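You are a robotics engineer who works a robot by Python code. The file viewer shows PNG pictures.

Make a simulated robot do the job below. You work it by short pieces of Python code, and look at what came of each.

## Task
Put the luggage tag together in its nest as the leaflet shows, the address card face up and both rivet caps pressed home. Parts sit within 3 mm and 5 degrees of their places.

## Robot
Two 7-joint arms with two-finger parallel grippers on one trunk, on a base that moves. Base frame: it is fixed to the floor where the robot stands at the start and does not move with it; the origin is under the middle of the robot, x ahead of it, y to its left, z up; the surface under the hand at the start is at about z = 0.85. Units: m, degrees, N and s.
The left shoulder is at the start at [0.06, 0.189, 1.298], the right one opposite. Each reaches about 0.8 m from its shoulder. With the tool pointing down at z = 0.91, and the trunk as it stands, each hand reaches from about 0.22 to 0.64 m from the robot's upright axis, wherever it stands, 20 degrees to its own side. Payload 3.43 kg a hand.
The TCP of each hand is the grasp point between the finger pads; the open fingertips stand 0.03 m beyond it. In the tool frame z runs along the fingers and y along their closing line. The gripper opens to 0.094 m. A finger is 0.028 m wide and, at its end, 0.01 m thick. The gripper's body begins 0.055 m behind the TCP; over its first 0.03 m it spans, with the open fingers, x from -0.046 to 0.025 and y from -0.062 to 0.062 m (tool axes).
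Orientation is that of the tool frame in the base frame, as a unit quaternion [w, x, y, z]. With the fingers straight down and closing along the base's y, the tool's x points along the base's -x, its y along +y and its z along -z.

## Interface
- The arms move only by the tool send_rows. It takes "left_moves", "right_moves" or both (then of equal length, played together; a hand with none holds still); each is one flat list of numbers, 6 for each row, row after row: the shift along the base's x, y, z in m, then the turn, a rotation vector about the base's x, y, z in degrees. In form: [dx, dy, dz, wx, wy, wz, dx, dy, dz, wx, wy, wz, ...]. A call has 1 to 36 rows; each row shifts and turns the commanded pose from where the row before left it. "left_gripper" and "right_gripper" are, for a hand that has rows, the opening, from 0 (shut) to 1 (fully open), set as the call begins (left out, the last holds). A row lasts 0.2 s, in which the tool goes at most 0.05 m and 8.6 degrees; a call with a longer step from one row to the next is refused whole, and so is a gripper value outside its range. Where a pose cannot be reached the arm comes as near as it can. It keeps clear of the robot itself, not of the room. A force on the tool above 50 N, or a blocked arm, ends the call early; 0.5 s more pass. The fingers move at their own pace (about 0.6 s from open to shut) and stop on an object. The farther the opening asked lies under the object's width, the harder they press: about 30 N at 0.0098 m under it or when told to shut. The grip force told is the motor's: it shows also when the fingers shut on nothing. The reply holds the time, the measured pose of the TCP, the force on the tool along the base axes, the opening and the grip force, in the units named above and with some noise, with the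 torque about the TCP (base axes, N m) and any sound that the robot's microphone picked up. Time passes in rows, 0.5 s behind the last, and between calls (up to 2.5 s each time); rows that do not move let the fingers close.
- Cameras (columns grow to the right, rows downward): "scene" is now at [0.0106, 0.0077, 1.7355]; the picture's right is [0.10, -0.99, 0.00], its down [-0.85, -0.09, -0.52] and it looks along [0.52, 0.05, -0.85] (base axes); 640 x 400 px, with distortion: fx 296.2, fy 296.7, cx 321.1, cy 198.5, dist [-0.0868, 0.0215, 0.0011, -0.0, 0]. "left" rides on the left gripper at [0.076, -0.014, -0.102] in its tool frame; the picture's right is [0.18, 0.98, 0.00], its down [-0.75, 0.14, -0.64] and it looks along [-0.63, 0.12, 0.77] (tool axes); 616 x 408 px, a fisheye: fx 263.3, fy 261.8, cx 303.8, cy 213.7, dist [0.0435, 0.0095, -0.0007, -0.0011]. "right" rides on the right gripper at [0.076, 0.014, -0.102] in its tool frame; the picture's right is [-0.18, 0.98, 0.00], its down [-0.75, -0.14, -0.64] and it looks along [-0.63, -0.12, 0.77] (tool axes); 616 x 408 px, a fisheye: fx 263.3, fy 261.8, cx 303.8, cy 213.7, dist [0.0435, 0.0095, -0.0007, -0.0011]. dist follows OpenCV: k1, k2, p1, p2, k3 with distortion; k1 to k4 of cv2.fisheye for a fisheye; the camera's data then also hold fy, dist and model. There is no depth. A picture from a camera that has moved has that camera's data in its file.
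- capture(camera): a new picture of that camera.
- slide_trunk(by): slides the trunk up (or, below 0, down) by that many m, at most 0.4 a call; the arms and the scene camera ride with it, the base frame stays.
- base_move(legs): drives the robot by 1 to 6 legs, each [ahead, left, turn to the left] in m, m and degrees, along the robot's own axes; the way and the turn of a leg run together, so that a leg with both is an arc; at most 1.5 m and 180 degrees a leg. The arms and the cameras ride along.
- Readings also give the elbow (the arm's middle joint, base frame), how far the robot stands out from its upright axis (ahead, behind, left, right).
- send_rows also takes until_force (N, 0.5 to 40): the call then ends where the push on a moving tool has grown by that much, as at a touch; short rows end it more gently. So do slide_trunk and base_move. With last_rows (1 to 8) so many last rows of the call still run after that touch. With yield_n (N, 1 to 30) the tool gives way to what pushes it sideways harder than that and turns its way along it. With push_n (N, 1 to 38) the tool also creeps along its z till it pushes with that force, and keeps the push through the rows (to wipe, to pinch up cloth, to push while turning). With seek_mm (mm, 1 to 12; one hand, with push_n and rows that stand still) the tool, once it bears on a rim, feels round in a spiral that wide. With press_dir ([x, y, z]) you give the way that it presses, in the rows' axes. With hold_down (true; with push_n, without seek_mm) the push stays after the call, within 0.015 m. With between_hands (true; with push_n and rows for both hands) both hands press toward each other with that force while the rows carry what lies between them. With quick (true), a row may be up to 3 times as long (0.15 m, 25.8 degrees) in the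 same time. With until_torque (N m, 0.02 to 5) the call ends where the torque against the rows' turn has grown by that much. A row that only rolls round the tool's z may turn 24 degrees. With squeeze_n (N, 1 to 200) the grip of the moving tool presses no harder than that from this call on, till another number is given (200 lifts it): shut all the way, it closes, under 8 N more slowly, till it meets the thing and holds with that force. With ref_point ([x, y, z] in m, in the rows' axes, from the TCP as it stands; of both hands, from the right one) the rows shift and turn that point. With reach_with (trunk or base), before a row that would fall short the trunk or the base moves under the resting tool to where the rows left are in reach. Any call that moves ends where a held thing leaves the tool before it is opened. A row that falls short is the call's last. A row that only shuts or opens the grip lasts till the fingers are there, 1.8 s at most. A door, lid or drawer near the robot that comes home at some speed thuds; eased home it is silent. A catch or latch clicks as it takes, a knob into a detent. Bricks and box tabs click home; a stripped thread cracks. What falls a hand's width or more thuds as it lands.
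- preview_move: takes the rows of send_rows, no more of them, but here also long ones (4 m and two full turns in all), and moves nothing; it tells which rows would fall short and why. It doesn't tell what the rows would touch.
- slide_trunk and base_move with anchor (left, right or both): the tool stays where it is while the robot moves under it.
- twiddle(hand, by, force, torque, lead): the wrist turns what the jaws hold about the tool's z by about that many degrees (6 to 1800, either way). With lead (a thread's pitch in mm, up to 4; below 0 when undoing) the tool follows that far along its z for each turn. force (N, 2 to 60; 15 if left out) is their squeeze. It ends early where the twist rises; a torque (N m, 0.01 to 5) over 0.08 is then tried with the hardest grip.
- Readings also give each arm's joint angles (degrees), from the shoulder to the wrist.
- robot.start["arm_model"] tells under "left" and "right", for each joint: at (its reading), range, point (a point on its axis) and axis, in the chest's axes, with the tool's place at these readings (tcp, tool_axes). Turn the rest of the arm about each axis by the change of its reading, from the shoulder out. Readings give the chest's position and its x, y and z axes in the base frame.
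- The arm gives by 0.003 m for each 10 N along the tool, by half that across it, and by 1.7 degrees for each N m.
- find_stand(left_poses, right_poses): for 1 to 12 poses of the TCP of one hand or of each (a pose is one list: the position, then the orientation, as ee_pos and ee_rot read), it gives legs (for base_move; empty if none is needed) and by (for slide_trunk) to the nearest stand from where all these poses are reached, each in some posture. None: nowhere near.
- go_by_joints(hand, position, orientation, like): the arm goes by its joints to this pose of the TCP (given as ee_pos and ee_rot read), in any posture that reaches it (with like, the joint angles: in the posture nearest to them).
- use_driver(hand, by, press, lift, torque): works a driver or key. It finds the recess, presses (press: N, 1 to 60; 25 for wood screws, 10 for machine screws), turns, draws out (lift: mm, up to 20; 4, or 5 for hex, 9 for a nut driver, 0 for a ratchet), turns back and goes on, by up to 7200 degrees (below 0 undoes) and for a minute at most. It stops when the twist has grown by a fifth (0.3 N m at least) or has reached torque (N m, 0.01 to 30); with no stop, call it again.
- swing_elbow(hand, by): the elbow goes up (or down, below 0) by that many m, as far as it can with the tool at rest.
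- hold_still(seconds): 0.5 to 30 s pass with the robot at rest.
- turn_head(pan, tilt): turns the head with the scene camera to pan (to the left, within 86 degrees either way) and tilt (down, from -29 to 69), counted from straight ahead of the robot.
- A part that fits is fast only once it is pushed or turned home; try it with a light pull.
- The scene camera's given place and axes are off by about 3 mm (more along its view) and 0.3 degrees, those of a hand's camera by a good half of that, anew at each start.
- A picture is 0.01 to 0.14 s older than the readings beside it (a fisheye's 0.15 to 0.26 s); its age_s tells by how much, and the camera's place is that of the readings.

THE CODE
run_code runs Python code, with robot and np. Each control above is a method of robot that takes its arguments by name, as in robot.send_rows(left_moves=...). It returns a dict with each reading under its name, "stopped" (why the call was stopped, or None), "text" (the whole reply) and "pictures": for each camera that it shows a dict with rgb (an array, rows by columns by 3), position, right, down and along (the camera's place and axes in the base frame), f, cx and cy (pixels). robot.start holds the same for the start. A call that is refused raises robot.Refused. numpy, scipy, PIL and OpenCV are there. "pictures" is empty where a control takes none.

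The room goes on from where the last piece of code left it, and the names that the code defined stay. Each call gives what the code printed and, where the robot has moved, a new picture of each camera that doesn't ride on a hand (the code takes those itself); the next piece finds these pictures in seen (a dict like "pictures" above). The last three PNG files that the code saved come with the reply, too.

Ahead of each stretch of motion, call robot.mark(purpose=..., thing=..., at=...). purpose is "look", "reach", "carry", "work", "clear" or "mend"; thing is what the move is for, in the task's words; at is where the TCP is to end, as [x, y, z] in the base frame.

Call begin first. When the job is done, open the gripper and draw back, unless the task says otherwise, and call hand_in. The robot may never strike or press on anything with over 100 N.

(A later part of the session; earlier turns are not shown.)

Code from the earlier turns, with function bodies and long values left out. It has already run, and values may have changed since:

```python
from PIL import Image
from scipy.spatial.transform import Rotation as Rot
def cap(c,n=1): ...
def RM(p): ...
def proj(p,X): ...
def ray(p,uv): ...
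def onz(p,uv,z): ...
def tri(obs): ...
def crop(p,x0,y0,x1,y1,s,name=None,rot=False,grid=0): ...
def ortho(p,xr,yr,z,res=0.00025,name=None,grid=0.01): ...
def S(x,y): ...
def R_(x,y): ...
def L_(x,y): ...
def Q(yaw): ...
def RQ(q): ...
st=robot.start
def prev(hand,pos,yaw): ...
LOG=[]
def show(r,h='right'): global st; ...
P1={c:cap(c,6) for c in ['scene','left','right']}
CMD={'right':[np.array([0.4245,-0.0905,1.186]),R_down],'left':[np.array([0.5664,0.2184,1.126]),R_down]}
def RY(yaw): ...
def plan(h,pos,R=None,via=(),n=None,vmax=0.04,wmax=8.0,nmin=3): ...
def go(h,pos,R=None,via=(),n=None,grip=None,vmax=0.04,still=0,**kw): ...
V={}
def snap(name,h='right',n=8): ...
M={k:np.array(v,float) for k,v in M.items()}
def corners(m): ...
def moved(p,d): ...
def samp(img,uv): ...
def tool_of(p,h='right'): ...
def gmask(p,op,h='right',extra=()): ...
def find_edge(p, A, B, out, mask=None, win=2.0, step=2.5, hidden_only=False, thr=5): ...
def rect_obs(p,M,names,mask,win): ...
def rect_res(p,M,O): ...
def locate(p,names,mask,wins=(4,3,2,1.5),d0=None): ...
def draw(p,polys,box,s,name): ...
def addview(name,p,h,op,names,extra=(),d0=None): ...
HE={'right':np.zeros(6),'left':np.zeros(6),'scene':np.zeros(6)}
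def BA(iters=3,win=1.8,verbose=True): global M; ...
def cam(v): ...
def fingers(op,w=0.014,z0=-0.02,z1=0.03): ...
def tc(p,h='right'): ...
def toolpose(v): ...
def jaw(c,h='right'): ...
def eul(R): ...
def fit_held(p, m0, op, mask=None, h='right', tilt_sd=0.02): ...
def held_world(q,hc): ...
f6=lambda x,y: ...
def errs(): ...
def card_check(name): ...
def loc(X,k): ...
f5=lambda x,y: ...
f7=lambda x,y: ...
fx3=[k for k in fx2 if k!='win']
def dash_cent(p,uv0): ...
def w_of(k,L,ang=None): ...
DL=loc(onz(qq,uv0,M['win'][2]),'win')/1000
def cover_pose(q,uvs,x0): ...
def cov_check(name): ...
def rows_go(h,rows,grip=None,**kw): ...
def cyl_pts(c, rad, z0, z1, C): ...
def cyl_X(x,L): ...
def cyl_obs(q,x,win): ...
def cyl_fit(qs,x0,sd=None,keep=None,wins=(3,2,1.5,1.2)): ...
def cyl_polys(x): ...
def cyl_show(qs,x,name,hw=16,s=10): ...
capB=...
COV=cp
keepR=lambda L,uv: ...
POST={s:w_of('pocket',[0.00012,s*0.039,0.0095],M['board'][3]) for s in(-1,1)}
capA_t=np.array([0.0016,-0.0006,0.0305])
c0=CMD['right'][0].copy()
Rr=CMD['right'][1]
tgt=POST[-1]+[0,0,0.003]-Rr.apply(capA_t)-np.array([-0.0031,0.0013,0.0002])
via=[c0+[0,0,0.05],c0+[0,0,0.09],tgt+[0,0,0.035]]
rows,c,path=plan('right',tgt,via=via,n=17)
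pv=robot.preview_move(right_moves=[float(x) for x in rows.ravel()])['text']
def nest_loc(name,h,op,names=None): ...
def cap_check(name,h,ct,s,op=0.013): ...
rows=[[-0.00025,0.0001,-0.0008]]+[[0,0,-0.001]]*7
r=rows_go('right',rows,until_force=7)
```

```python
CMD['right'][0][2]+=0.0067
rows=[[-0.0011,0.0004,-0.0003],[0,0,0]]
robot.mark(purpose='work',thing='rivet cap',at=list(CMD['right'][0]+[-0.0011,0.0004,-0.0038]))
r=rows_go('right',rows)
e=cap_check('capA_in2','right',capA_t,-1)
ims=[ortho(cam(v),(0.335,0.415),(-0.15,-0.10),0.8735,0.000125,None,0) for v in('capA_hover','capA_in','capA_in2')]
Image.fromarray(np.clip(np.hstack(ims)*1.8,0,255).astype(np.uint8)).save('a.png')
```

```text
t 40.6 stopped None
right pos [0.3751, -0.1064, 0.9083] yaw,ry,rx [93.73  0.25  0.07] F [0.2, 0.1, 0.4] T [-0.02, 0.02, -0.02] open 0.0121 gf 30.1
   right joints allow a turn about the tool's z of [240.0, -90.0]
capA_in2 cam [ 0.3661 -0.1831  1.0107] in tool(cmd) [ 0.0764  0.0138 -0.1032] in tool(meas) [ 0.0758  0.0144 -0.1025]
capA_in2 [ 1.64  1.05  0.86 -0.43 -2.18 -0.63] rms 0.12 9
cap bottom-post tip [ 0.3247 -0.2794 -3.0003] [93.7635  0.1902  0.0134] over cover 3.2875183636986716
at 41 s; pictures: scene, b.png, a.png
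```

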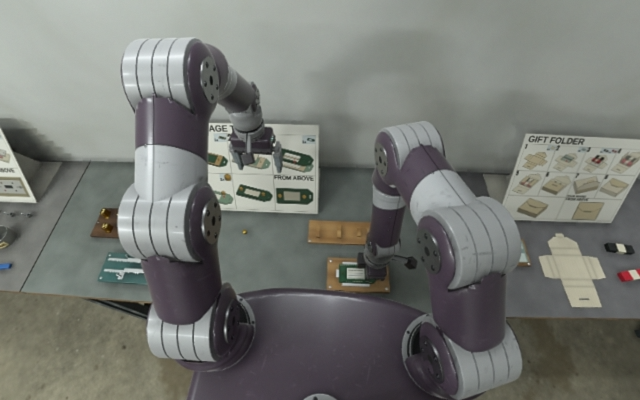

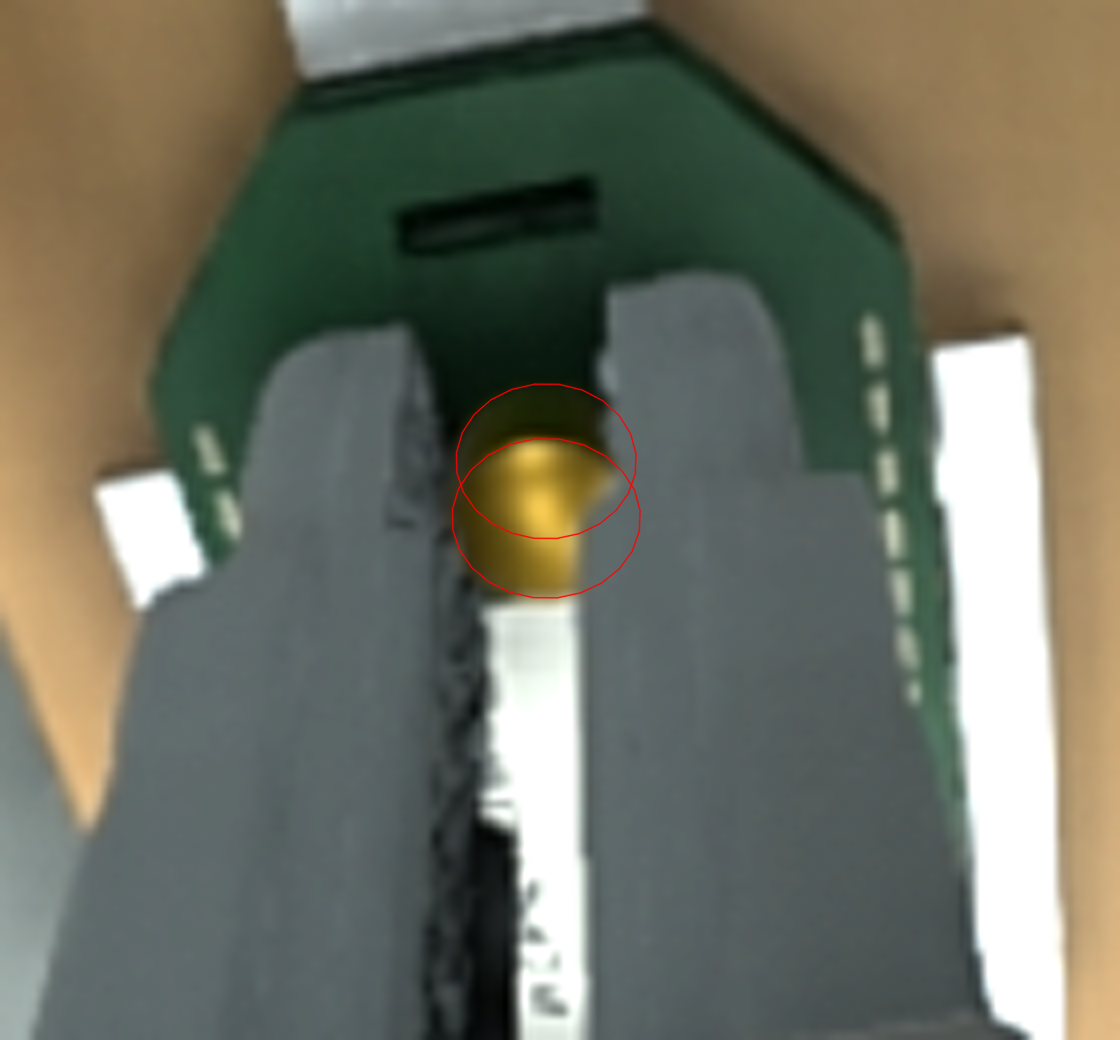

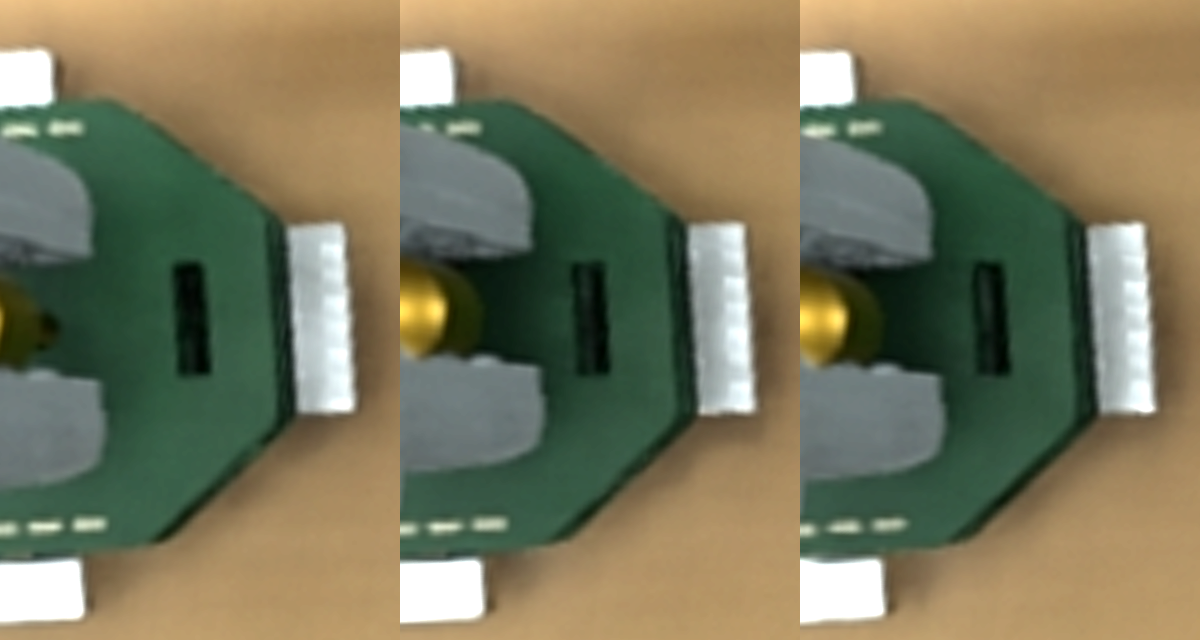

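```python
robot.mark(purpose='work',thing='rivet cap',at=list(CMD['right'][0]+[0,0,-0.0033]))
r=rows_go('right',[[-0.0003,0.0002,0]]+[[0,0,0]]*6,push_n=25); print(r['text'][-500:])
e=cap_check('capA_press','right',capA_t,-1)
```

```text
t 42.2 stopped None
right pos [0.3745, -0.1053, 0.903] yaw,ry,rx [93.73  0.   -0.  ] F [-1.3, 1.0, 26.1] T [-0.03, 0.04, -0.01] open 0.0121 gf 29.7
   left_mean force [0.08, -0.16, 0.13]
   right_mean force [-0.81, 0.07, 22.54]
   right joints allow a turn about the tool's z of [240.0, -90.0]
   heard snap
ght_opening: 0.0121
right_gripper_force: 29.7
right_joint angles: [-19.7, 45.0, 43.5, 104.8, 0.0, -13.2, -74.0]
right_elbow: [0.401, -0.0995, 1.3795]
right joints allow a turn about the tool's z of: [240.0, -90.0]
trunk travel left (down, up): [-0.87, 0.12]
robot x, y, heading: [0.0858, 0.0029, 0.1]
stands out: [0.526, 0.232, 0.281, 0.271]
chest position: [0.0857, 0.0009, 1.2971]
chest axes: [[1.0, 0.0, -0.0003], [0.0, 1.0, -0.0009], [0.0003, 0.0009, 1.0]]
head pan, tilt: [5.9, 58.5]
heard: snap
capA_press cam [ 0.3647 -0.1824  1.0066] in tool(cmd) [ 0.0758  0.0149 -0.0991] in tool(meas) [ 0.0763  0.0148 -0.1036]
capA_press [ 0.93  0.46  1.54  0.21 -0.52  0.32] rms 0.111 9
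cap bottom-post tip [-0.0482  0.1677 -8.071 ] [93.7137  0.0768 -0.0512] over cover -1.7831626338202788
at 42 s; pictures: scene, a.png, b.png
```

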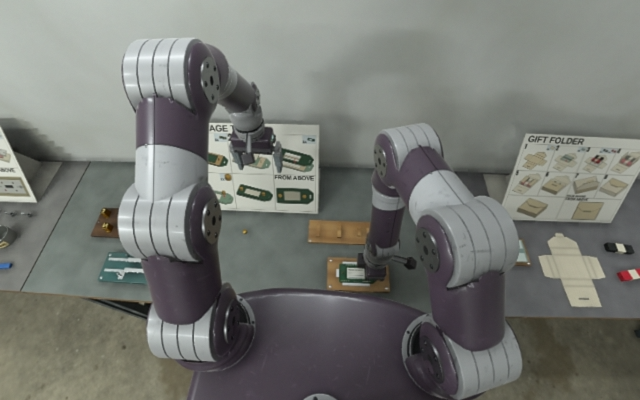

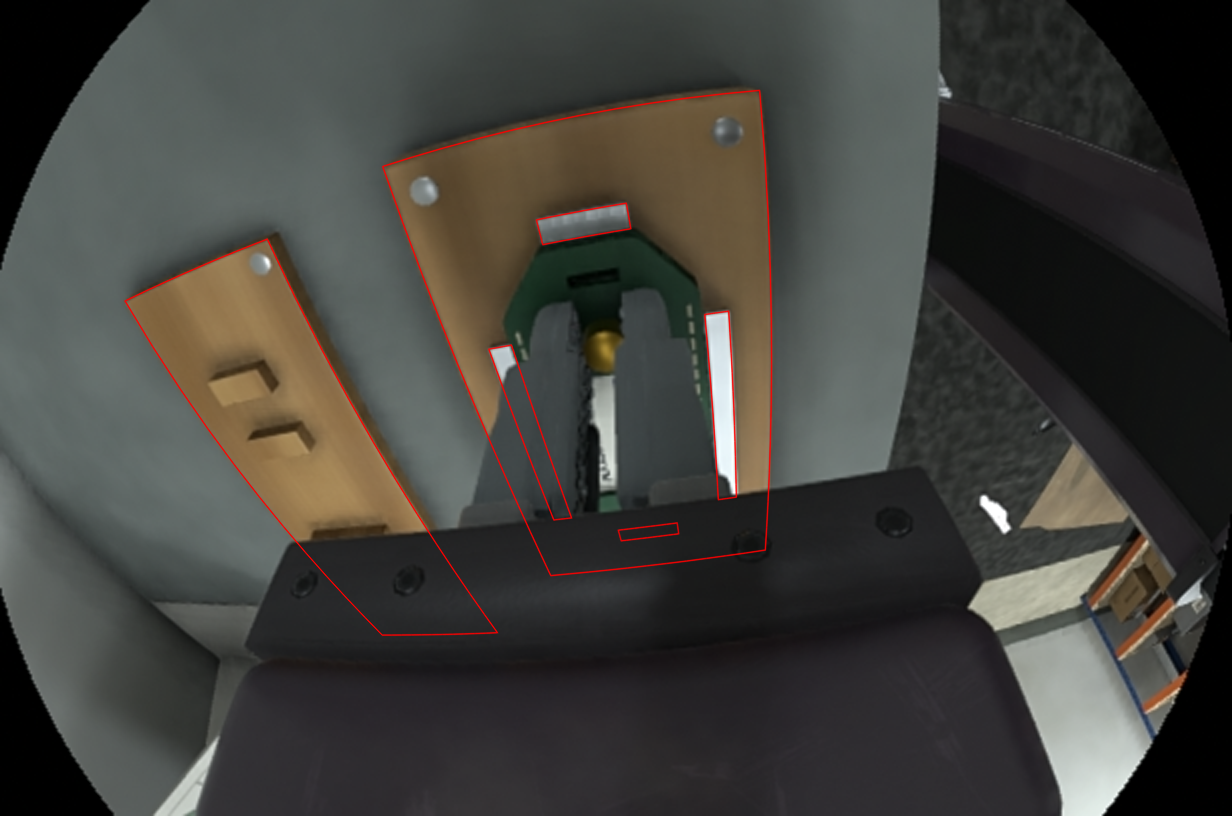

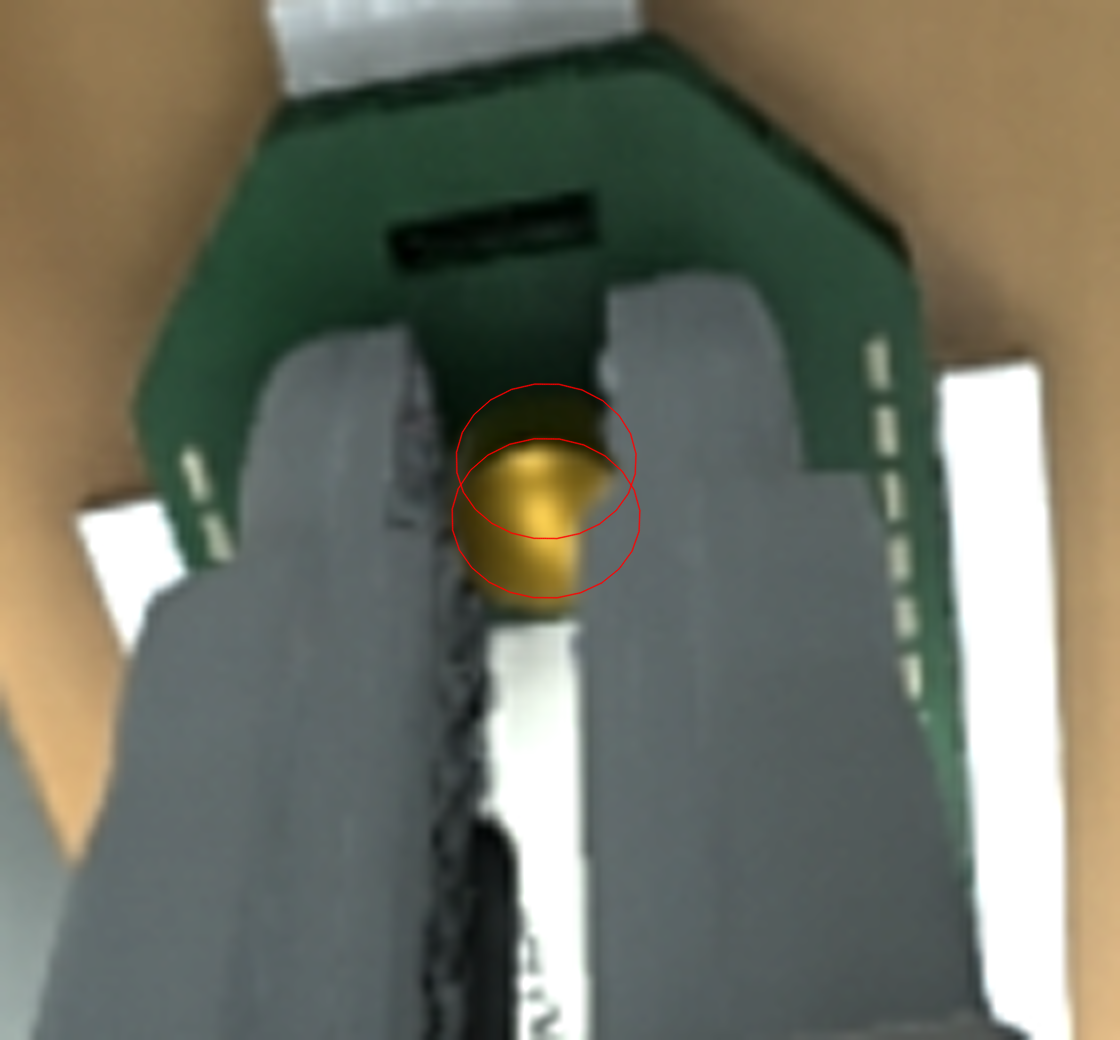

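```python
CMD['right'][0][2]=0.9025
robot.mark(purpose='work',thing='rivet cap',at=list(CMD['right'][0]+[0,0,0.002]))
r=rows_go('right',[[0,0,0.001],[0,0,0.001],[0,0,0],[0,0,0],[0,0,0]])
e=cap_check('capA_pull','right',capA_t,-1)
```

```text
t 43.3 stopped None
right pos [0.3745, -0.1052, 0.903] yaw,ry,rx [93.73  0.   -0.  ] F [1.7, -3.1, 18.5] T [-0.08, -0.07, -0.02] open 0.0121 gf 29.7
   left_mean force [-0.41, -0.18, -0.03]
   right_mean force [1.62, -3.03, 18.48]
   right joints allow a turn about the tool's z of [240.0, -90.0]
capA_pull cam [ 0.3645 -0.1822  1.0066] in tool(cmd) [ 0.0756  0.0151 -0.1021] in tool(meas) [ 0.0762  0.015  -0.1036]
capA_pull [ 0.66  0.28  1.4   1.53 -2.1   0.34] rms 0.126 9
cap bottom-post tip [-0.0157  0.1668 -8.0427] [93.75    0.063  -0.0253] over cover -1.7548956239415991
at 43 s; pictures: scene, a.png, b.png
```

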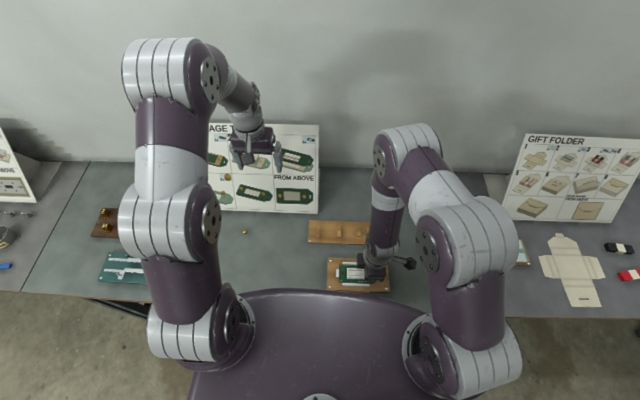

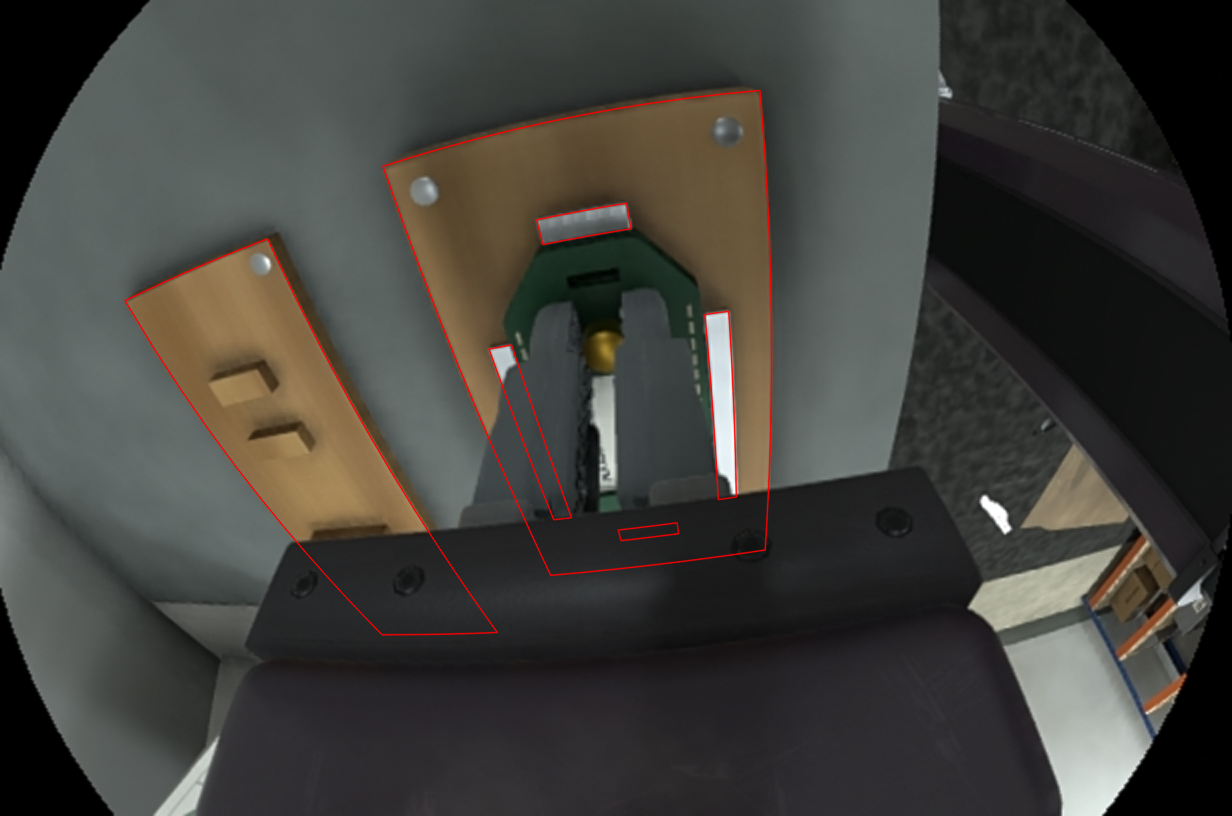

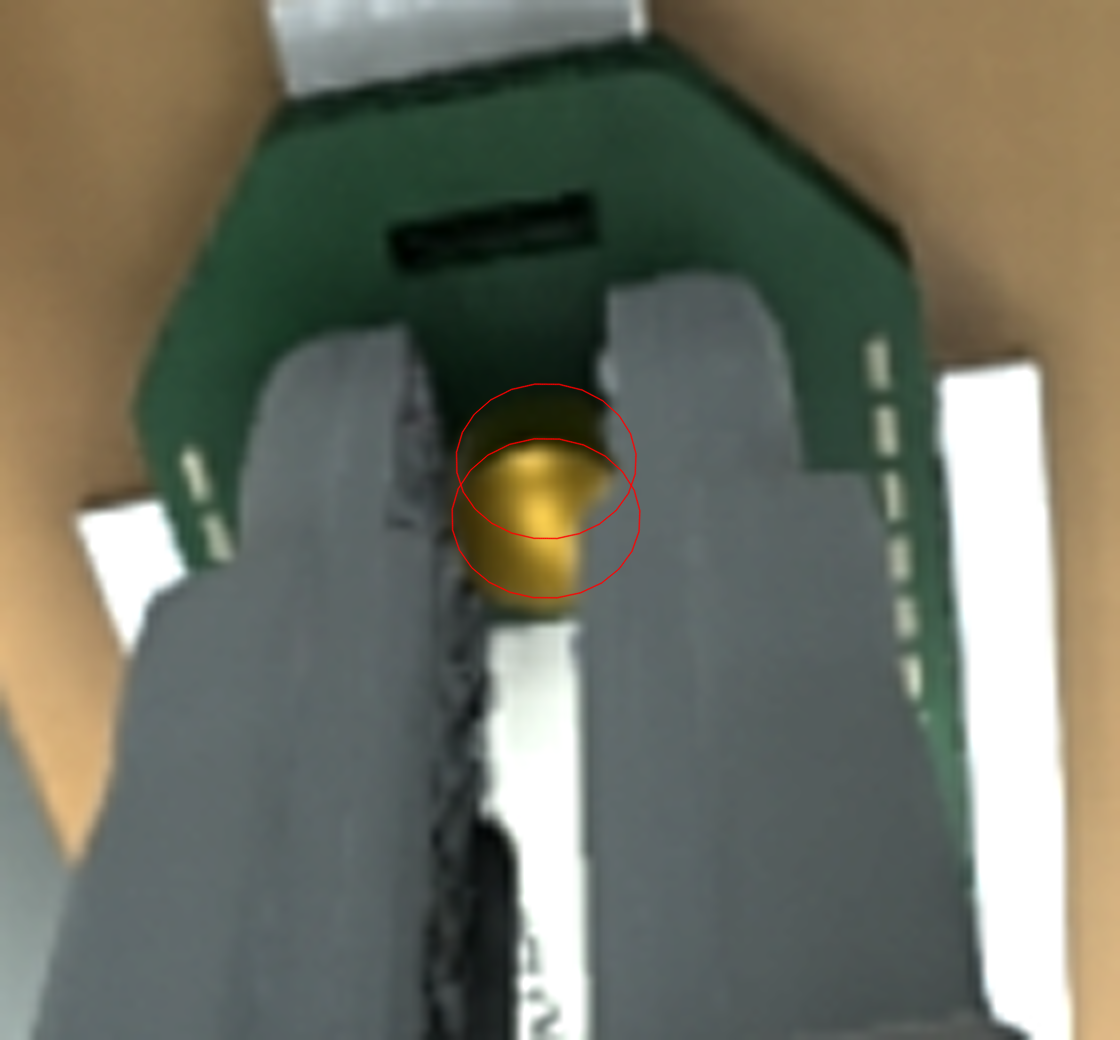

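```python
CMD['right'][0][2]=0.8975
r=rows_go('right',[[0,0,0.0025],[0,0,0.0025],[0,0,0.0015],[0,0,0],[0,0,0],[0,0,0]])
e=cap_check('capA_pull2','right',capA_t,-1)
ims=[crop(V[v],240,95,375,200,5) for v in('capA_pull','capA_pull2')]
Image.fromarray(np.clip(np.hstack(ims)*1.8,0,255).astype(np.uint8)).save('a.png')
```

```text
t 44.6 stopped None
right pos [0.3747, -0.107, 0.9055] yaw,ry,rx [93.73  0.25  0.07] F [-0.8, 3.1, 0.0] T [0.08, 0.02, 0.01] open 0.0121 gf 30.0
   left_mean force [0.25, 0.22, -0.12]
   right_mean force [-0.17, 2.28, -1.08]
   right joints allow a turn about the tool's z of [240.0, -90.0]
capA_pull2 cam [ 0.3653 -0.1837  1.0078] in tool(cmd) [ 0.0772  0.0144 -0.1038] in tool(meas) [ 0.0758  0.0148 -0.1024]
capA_pull2 [ 1.6   0.95  1.65 -0.73 -1.64  0.41] rms 0.122 9
cap bottom-post tip [-0.2925 -0.3811 -6.5257] [93.71    0.1835  0.0471] over cover -0.23787685897092015
at 45 s; pictures: scene, b.png, a.png
```

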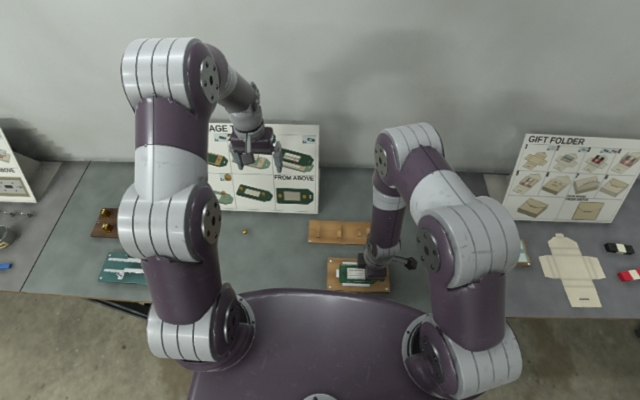

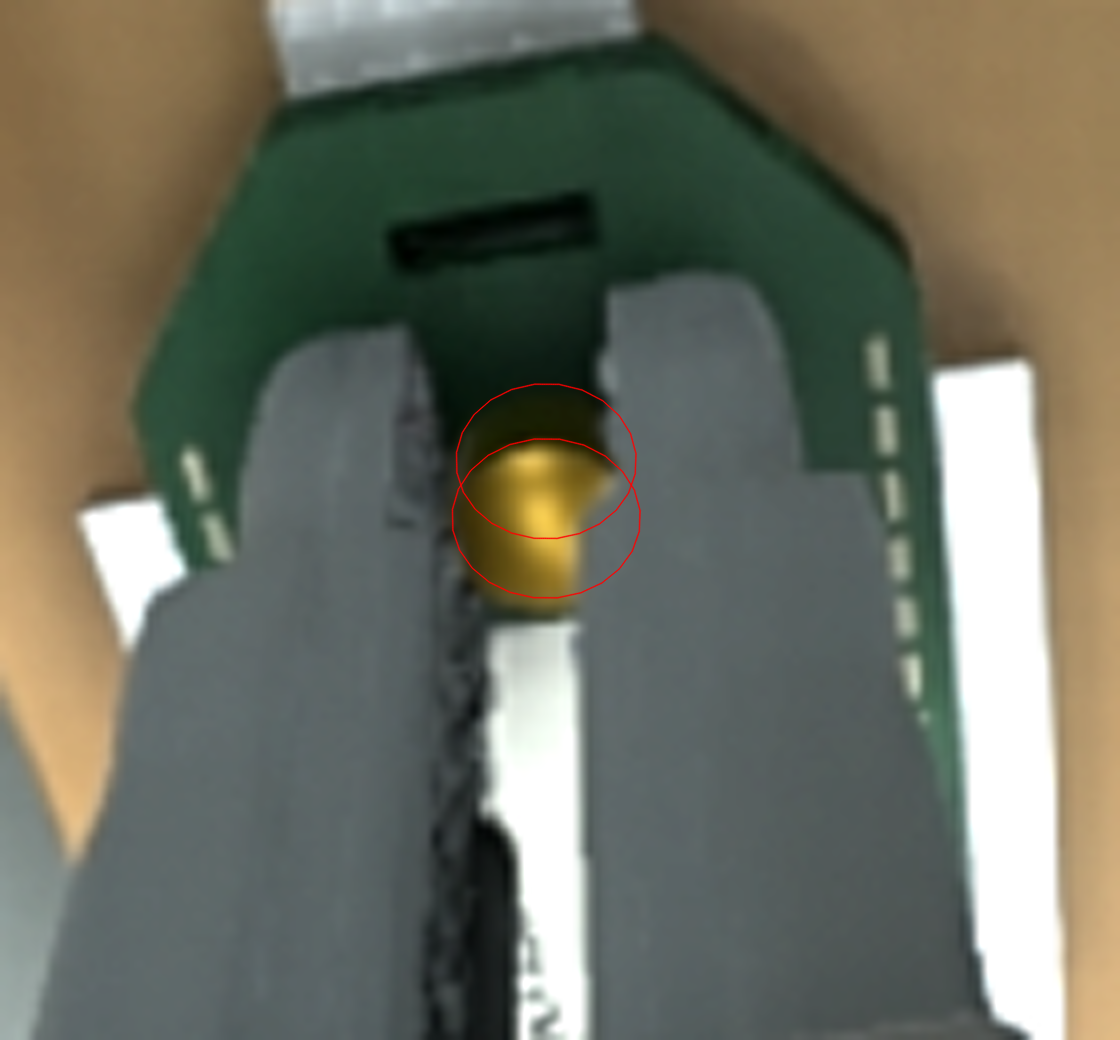

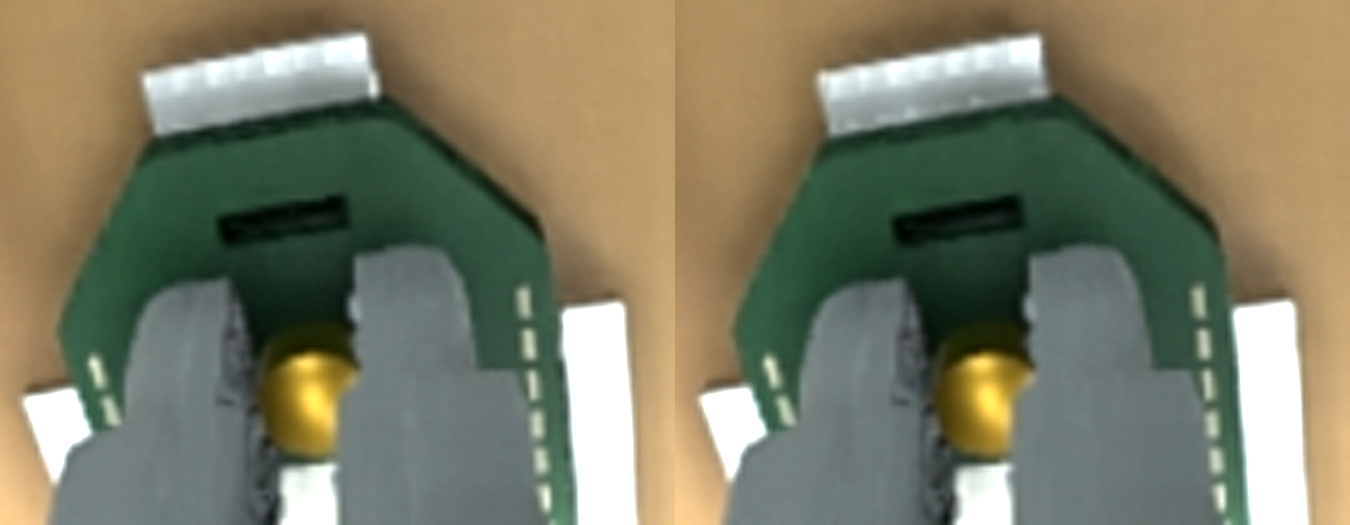

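```python
robot.mark(purpose='work',thing='rivet cap',at=list(CMD['right'][0]+[0.0002,0.0007,-0.0016]))
r=rows_go('right',[[0.0002,0.0007,-0.0016],[0,0,0]])
c0=CMD['right'][0].copy()
park=np.array([0.40,-0.26,1.06])
robot.mark(purpose='clear',thing='rivet cap',at=list(park))
rows,c,path=plan('right',park,via=[c0+[0,0,0.07],c0+[0,0,0.09]],n=11); print(path[:4])
r=rows_go('right',np.r_[np.zeros((2,6)),rows],grip=0.05/0.094); CMD['right']=c
q=nest_loc('r_park','right',0.05)
crop(q,0,0,616,408,2,'a.png')
ortho(q,(0.315,0.435),(-0.175,0.025),0.875,0.00016,'b.png',0.01)
```

```text
t 45.1 stopped None
right pos [0.3757, -0.1065, 0.9025] yaw,ry,rx [93.73  0.16 -0.01] F [0.0, -0.1, 0.3] T [0.04, 0.01, 0.01] open 0.0121 gf 30.1
   right joints allow a turn about the tool's z of [240.0, -90.0]
[[ 0.375  -0.1051  0.9024]
 [ 0.375  -0.1051  0.9081]
 [ 0.375  -0.1053  0.9236]
 [ 0.3754 -0.1074  0.9467]]
t 48.4 stopped None
right pos [0.3977, -0.259, 1.0603] yaw,ry,rx [93.73  0.25  0.07] F [0.3, -0.7, 0.3] T [-0.02, -0.04, 0.06] open 0.0502 gf 0.1
   right joints allow a turn about the tool's z of [280.0, -60.0]
r_park cam [ 0.3886 -0.3363  1.1629] in tool(cmd) [ 0.0754  0.0162 -0.1029] in tool(meas) [ 0.0764  0.0145 -0.1027]
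r_park [ 0.48  1.55  1.04  0.92 -2.03  2.83] rms 0.071 6
at 48 s; pictures: scene, a.png, b.png
```

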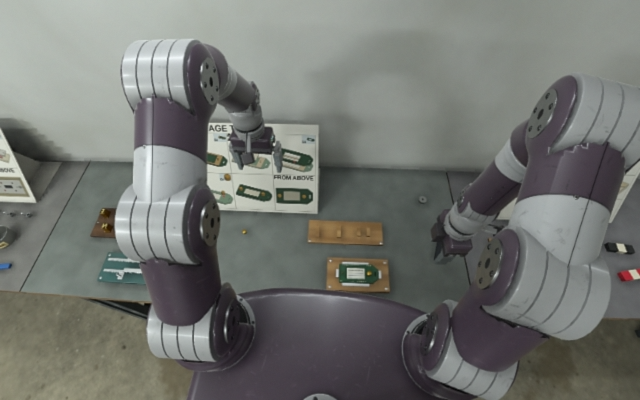

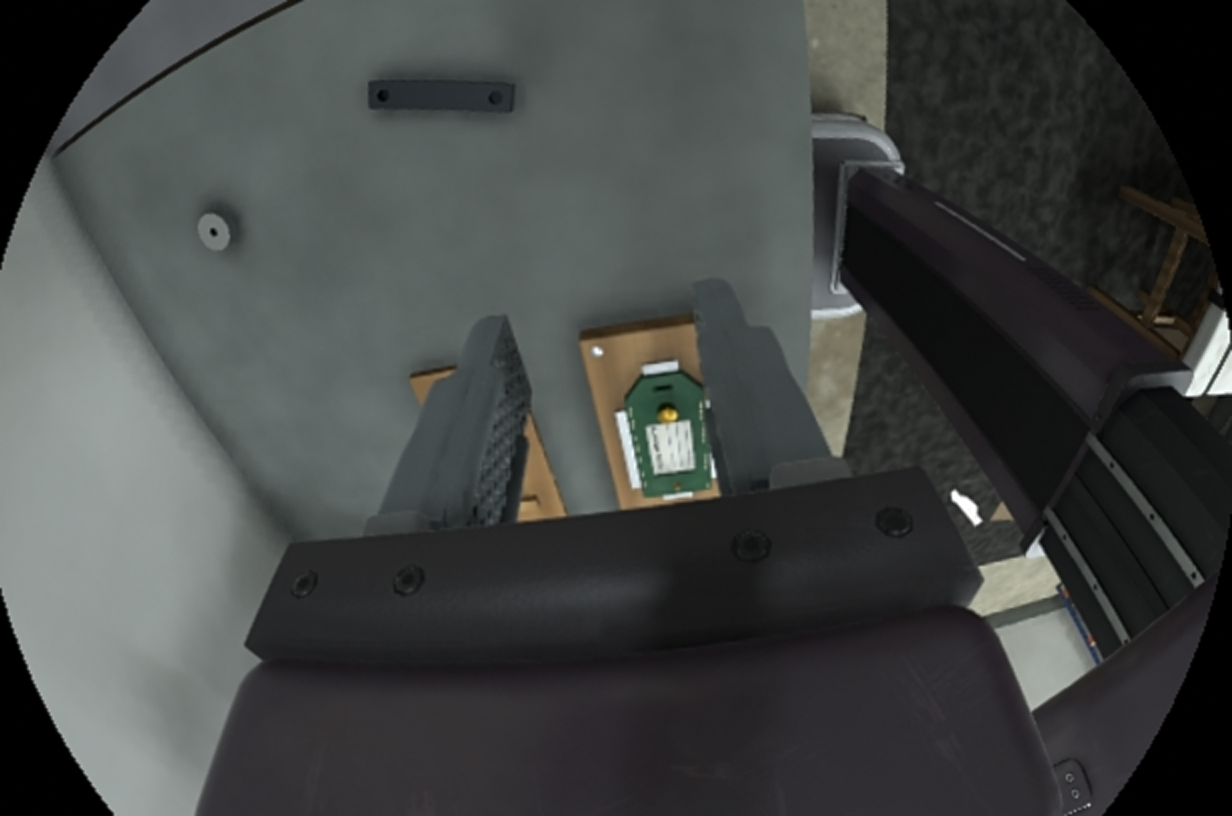

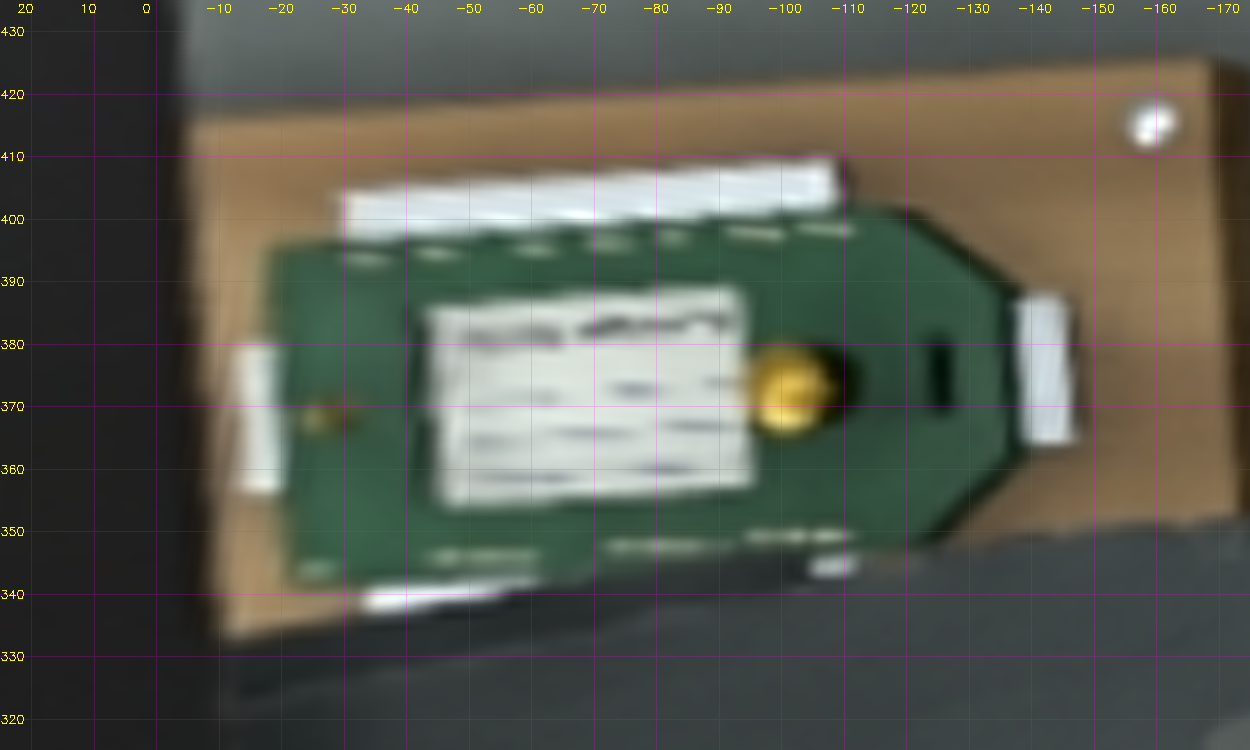

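```python
p=snap('l2','left')
q=tool_of(p,'left'); q['rgb']=np.clip(q['rgb']*1.4,0,255).astype(np.uint8)
draw(q,fingers(0.0942),(170,120,440,270),5,'b.png')
print(st['left_ee_pos'])
c0=CMD['left'][0].copy()
tgtB=np.array([capB[0],capB[1],0.8513+0.03+0.014])
viaB=[tgtB+[0,0,0.12]]
rows,c,path=plan('left',tgtB,via=viaB,n=12)
sv=CMD['left']; CMD['left']=c
t2=POST[1]+[0,0,0.025]
rows2,_,path2=plan('left',t2,via=[tgtB+[0,0,0.06],t2+[0,0,0.05]],n=17); CMD['left']=sv
print(robot.preview_move(left_moves=[float(x) for x in np.r_[rows,rows2].ravel()])['text'])
```

```text
l2 cam [0.4902 0.2032 1.2281] in tool(cmd) [ 0.0762 -0.0152 -0.1021] in tool(meas) [ 0.0753 -0.0137 -0.1015]
[0.5653, 0.2167, 1.1264]
every row is in reach
at 48 s; pictures: scene, b.png
```

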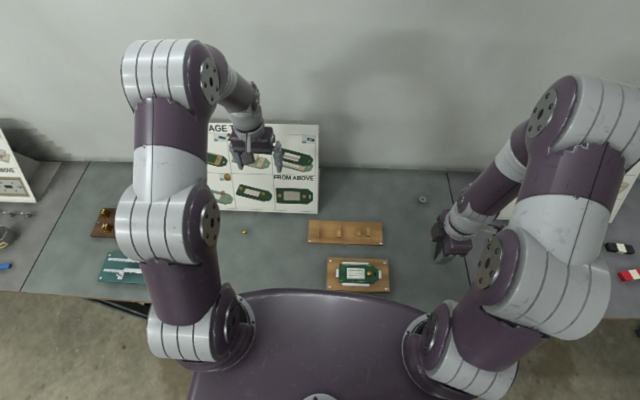

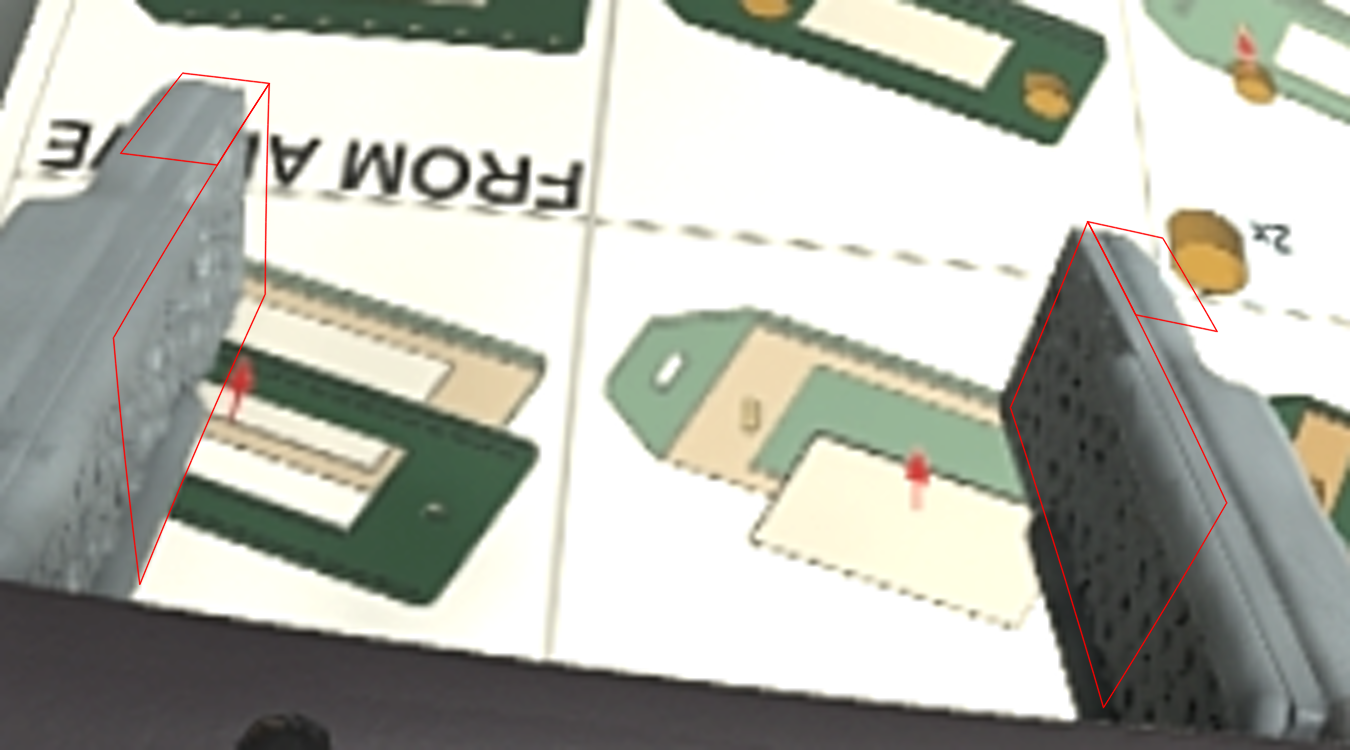

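```python
robot.mark(purpose='reach',thing='second rivet cap',at=list(tgtB))
r=go('left',tgtB,via=viaB,n=12,grip=0.034/0.094,still=2)
p=snap('capB_hi','left')
q=addview('capB_hi',p,'left',0.035,fx3,d0=HE['left'].copy())
x,R=jaw(q,'left'); tip=x+R.apply([0,-0.002,0.03]); print('tip',tip,eul(R))
q0=moved(p,HE['left']); x,R=jaw(q0,'left'); tip=x+R.apply([0,-0.002,0.03]); print('tip (readings)',tip,eul(R))
draw(q,[corners(M[k]) for k in fx3]+cyl_polys(np.r_[capB[:3],0.008,0.0065]),(0,0,616,408),2,'a.png'); crop(p,230,110,380,250,7,'b.png')
```

```text
t 52.0 stopped None
left pos [0.478, 0.2973, 0.8956] yaw,ry,rx [ 0.11  0.34 -0.  ] F [-0.2, -0.6, -0.3] T [-0.02, 0.01, 0.01] open 0.0338 gf 0.0
   left_mean force [-0.02, 0.01, 0.16]
   right_mean force [0.14, 0.21, -0.06]
   left joints allow a turn about the tool's z of [310.0, -350.0]
capB_hi cam [0.4013 0.2833 0.9975] in tool(cmd) [ 0.0777 -0.0159 -0.1022] in tool(meas) [ 0.0773 -0.0138 -0.1014]
capB_hi [-0.09  1.09 -0.06  0.63  0.   -1.02] rms 0.101 1
tip [0.4777 0.2952 0.866 ] [-0.1189  0.1837  0.018 ]
tip (readings) [0.4757 0.2971 0.8662] [-0.0207  0.2513  0.06  ]
at 52 s; pictures: scene, a.png, b.png
```

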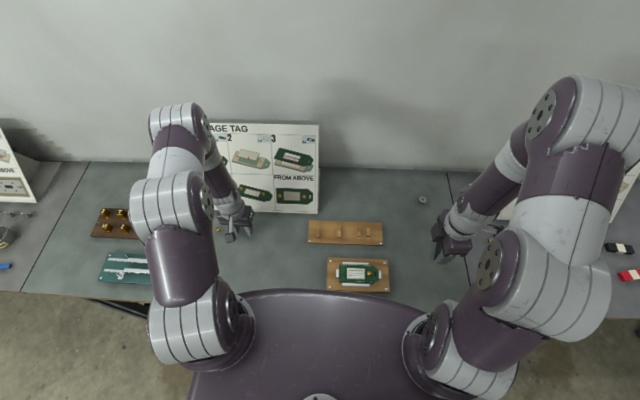

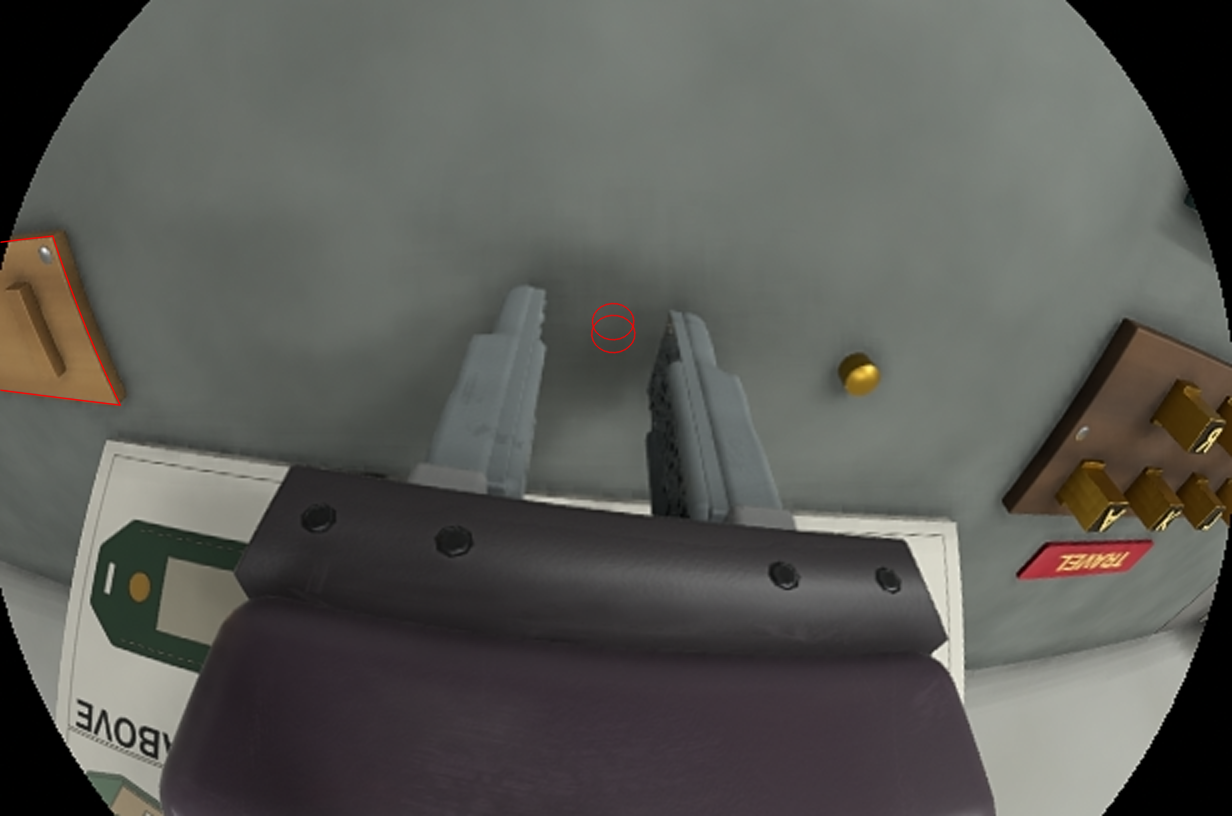

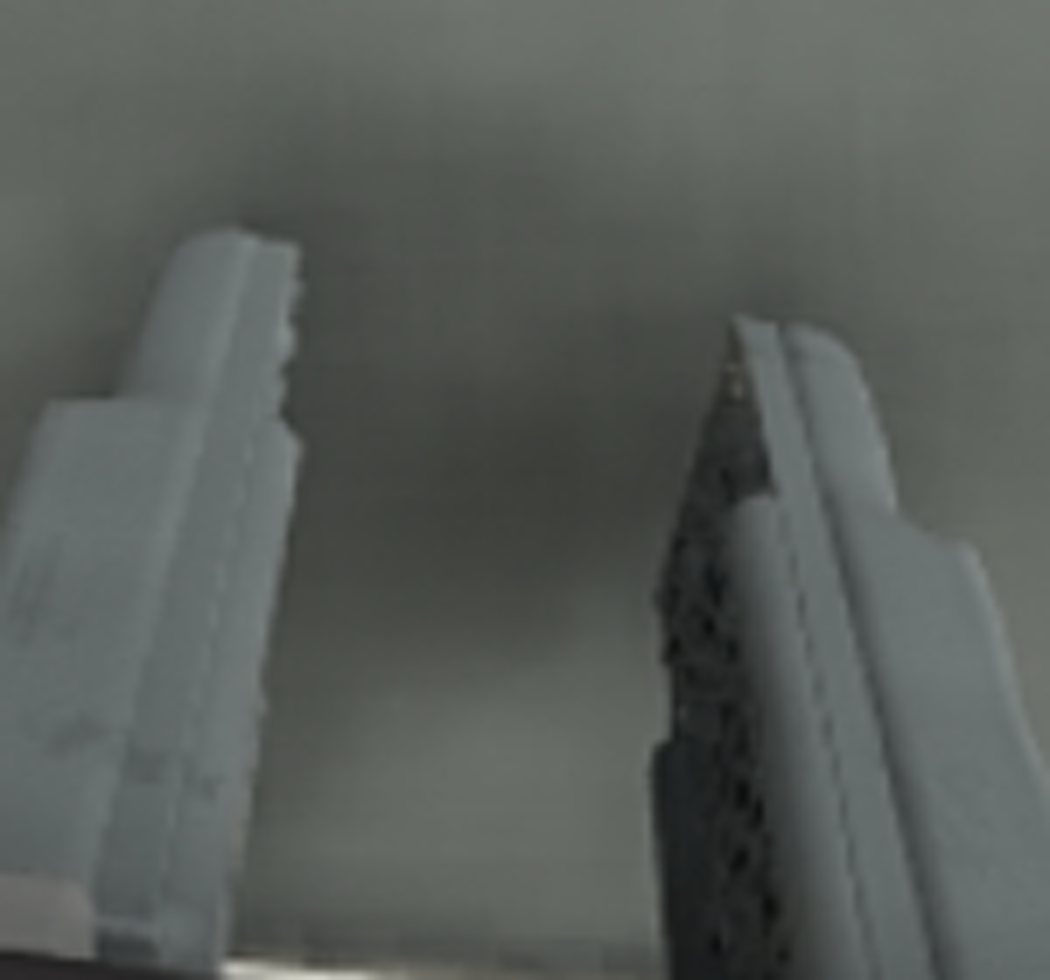

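```python
print(r['text'])
print(LOG[-2]['left_joint angles'])
S2=cap('scene',8)
a=crop(P1['scene'],80,110,340,300,5); b=crop(S2,80,110,340,300,5)
Image.fromarray(a).save('a.png'); Image.fromarray(b).save('b.png')
print(onz(q0,[430,188],0.859),onz(S2,[217.5,229],0.856),onz(P1['scene'],[244.5,232],0.856))
ims=[ortho(cam('l1'),(0.42,0.62),(0.04,0.62),0.852,0.00045,None,0.04),ortho(q0,(0.42,0.62),(0.04,0.62),0.852,0.00045,None,0.04)]
Image.fromarray(np.vstack(ims)).save('c.png')
```

```text
time_s: 52.0
left_ee_pos: [0.478, 0.2973, 0.8956]
left_ee_rot: [-0.003, -0.001, 1.0, 0.0]
left_contact_force: [-0.2, -0.6, -0.3]
left_mean force: [-0.02, 0.01, 0.16]
left_wrist_torque: [-0.02, 0.01, 0.01]
left_opening: 0.0338
left_gripper_force: 0.0
left_joint angles: [18.1, 58.4, 23.5, 94.6, -0.7, 3.7, -17.4]
left_elbow: [0.4283, 0.2795, 1.3697]
right_ee_pos: [0.3979, -0.259, 1.0606]
right_ee_rot: [0.001, 0.73, -0.684, -0.002]
right_contact_force: [-0.1, 0.2, -0.8]
right_mean force: [0.14, 0.21, -0.06]
right_wrist_torque: [-0.04, -0.03, -0.04]
right_opening: 0.0502
right_gripper_force: 0.0
right_joint angles: [15.7, 18.8, 28.4, 125.1, -0.5, 7.8, -108.9]
right_elbow: [0.3284, -0.2416, 1.53]
left joints allow a turn about the tool's z of: [310.0, -350.0]
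trunk travel left (down, up): [-0.87, 0.12]
robot x, y, heading: [0.0858, 0.0029, 0.1]
stands out: [0.443, 0.232, 0.347, 0.364]
chest position: [0.0882, 0.0003, 1.2982]
chest axes: [[1.0, 0.0, -0.0017], [0.0, 1.0, -0.0002], [0.0017, 0.0002, 1.0]]
head pan, tilt: [5.9, 58.5]
[3.9, 32.8, 11.3, 96.5, 0.0, 39.4, -4.0]
[0.4757 0.3869 0.859 ] [0.477  0.3917 0.856 ] [0.4771 0.2992 0.856 ]
at 52 s; pictures: a.png, b.png, c.png
```

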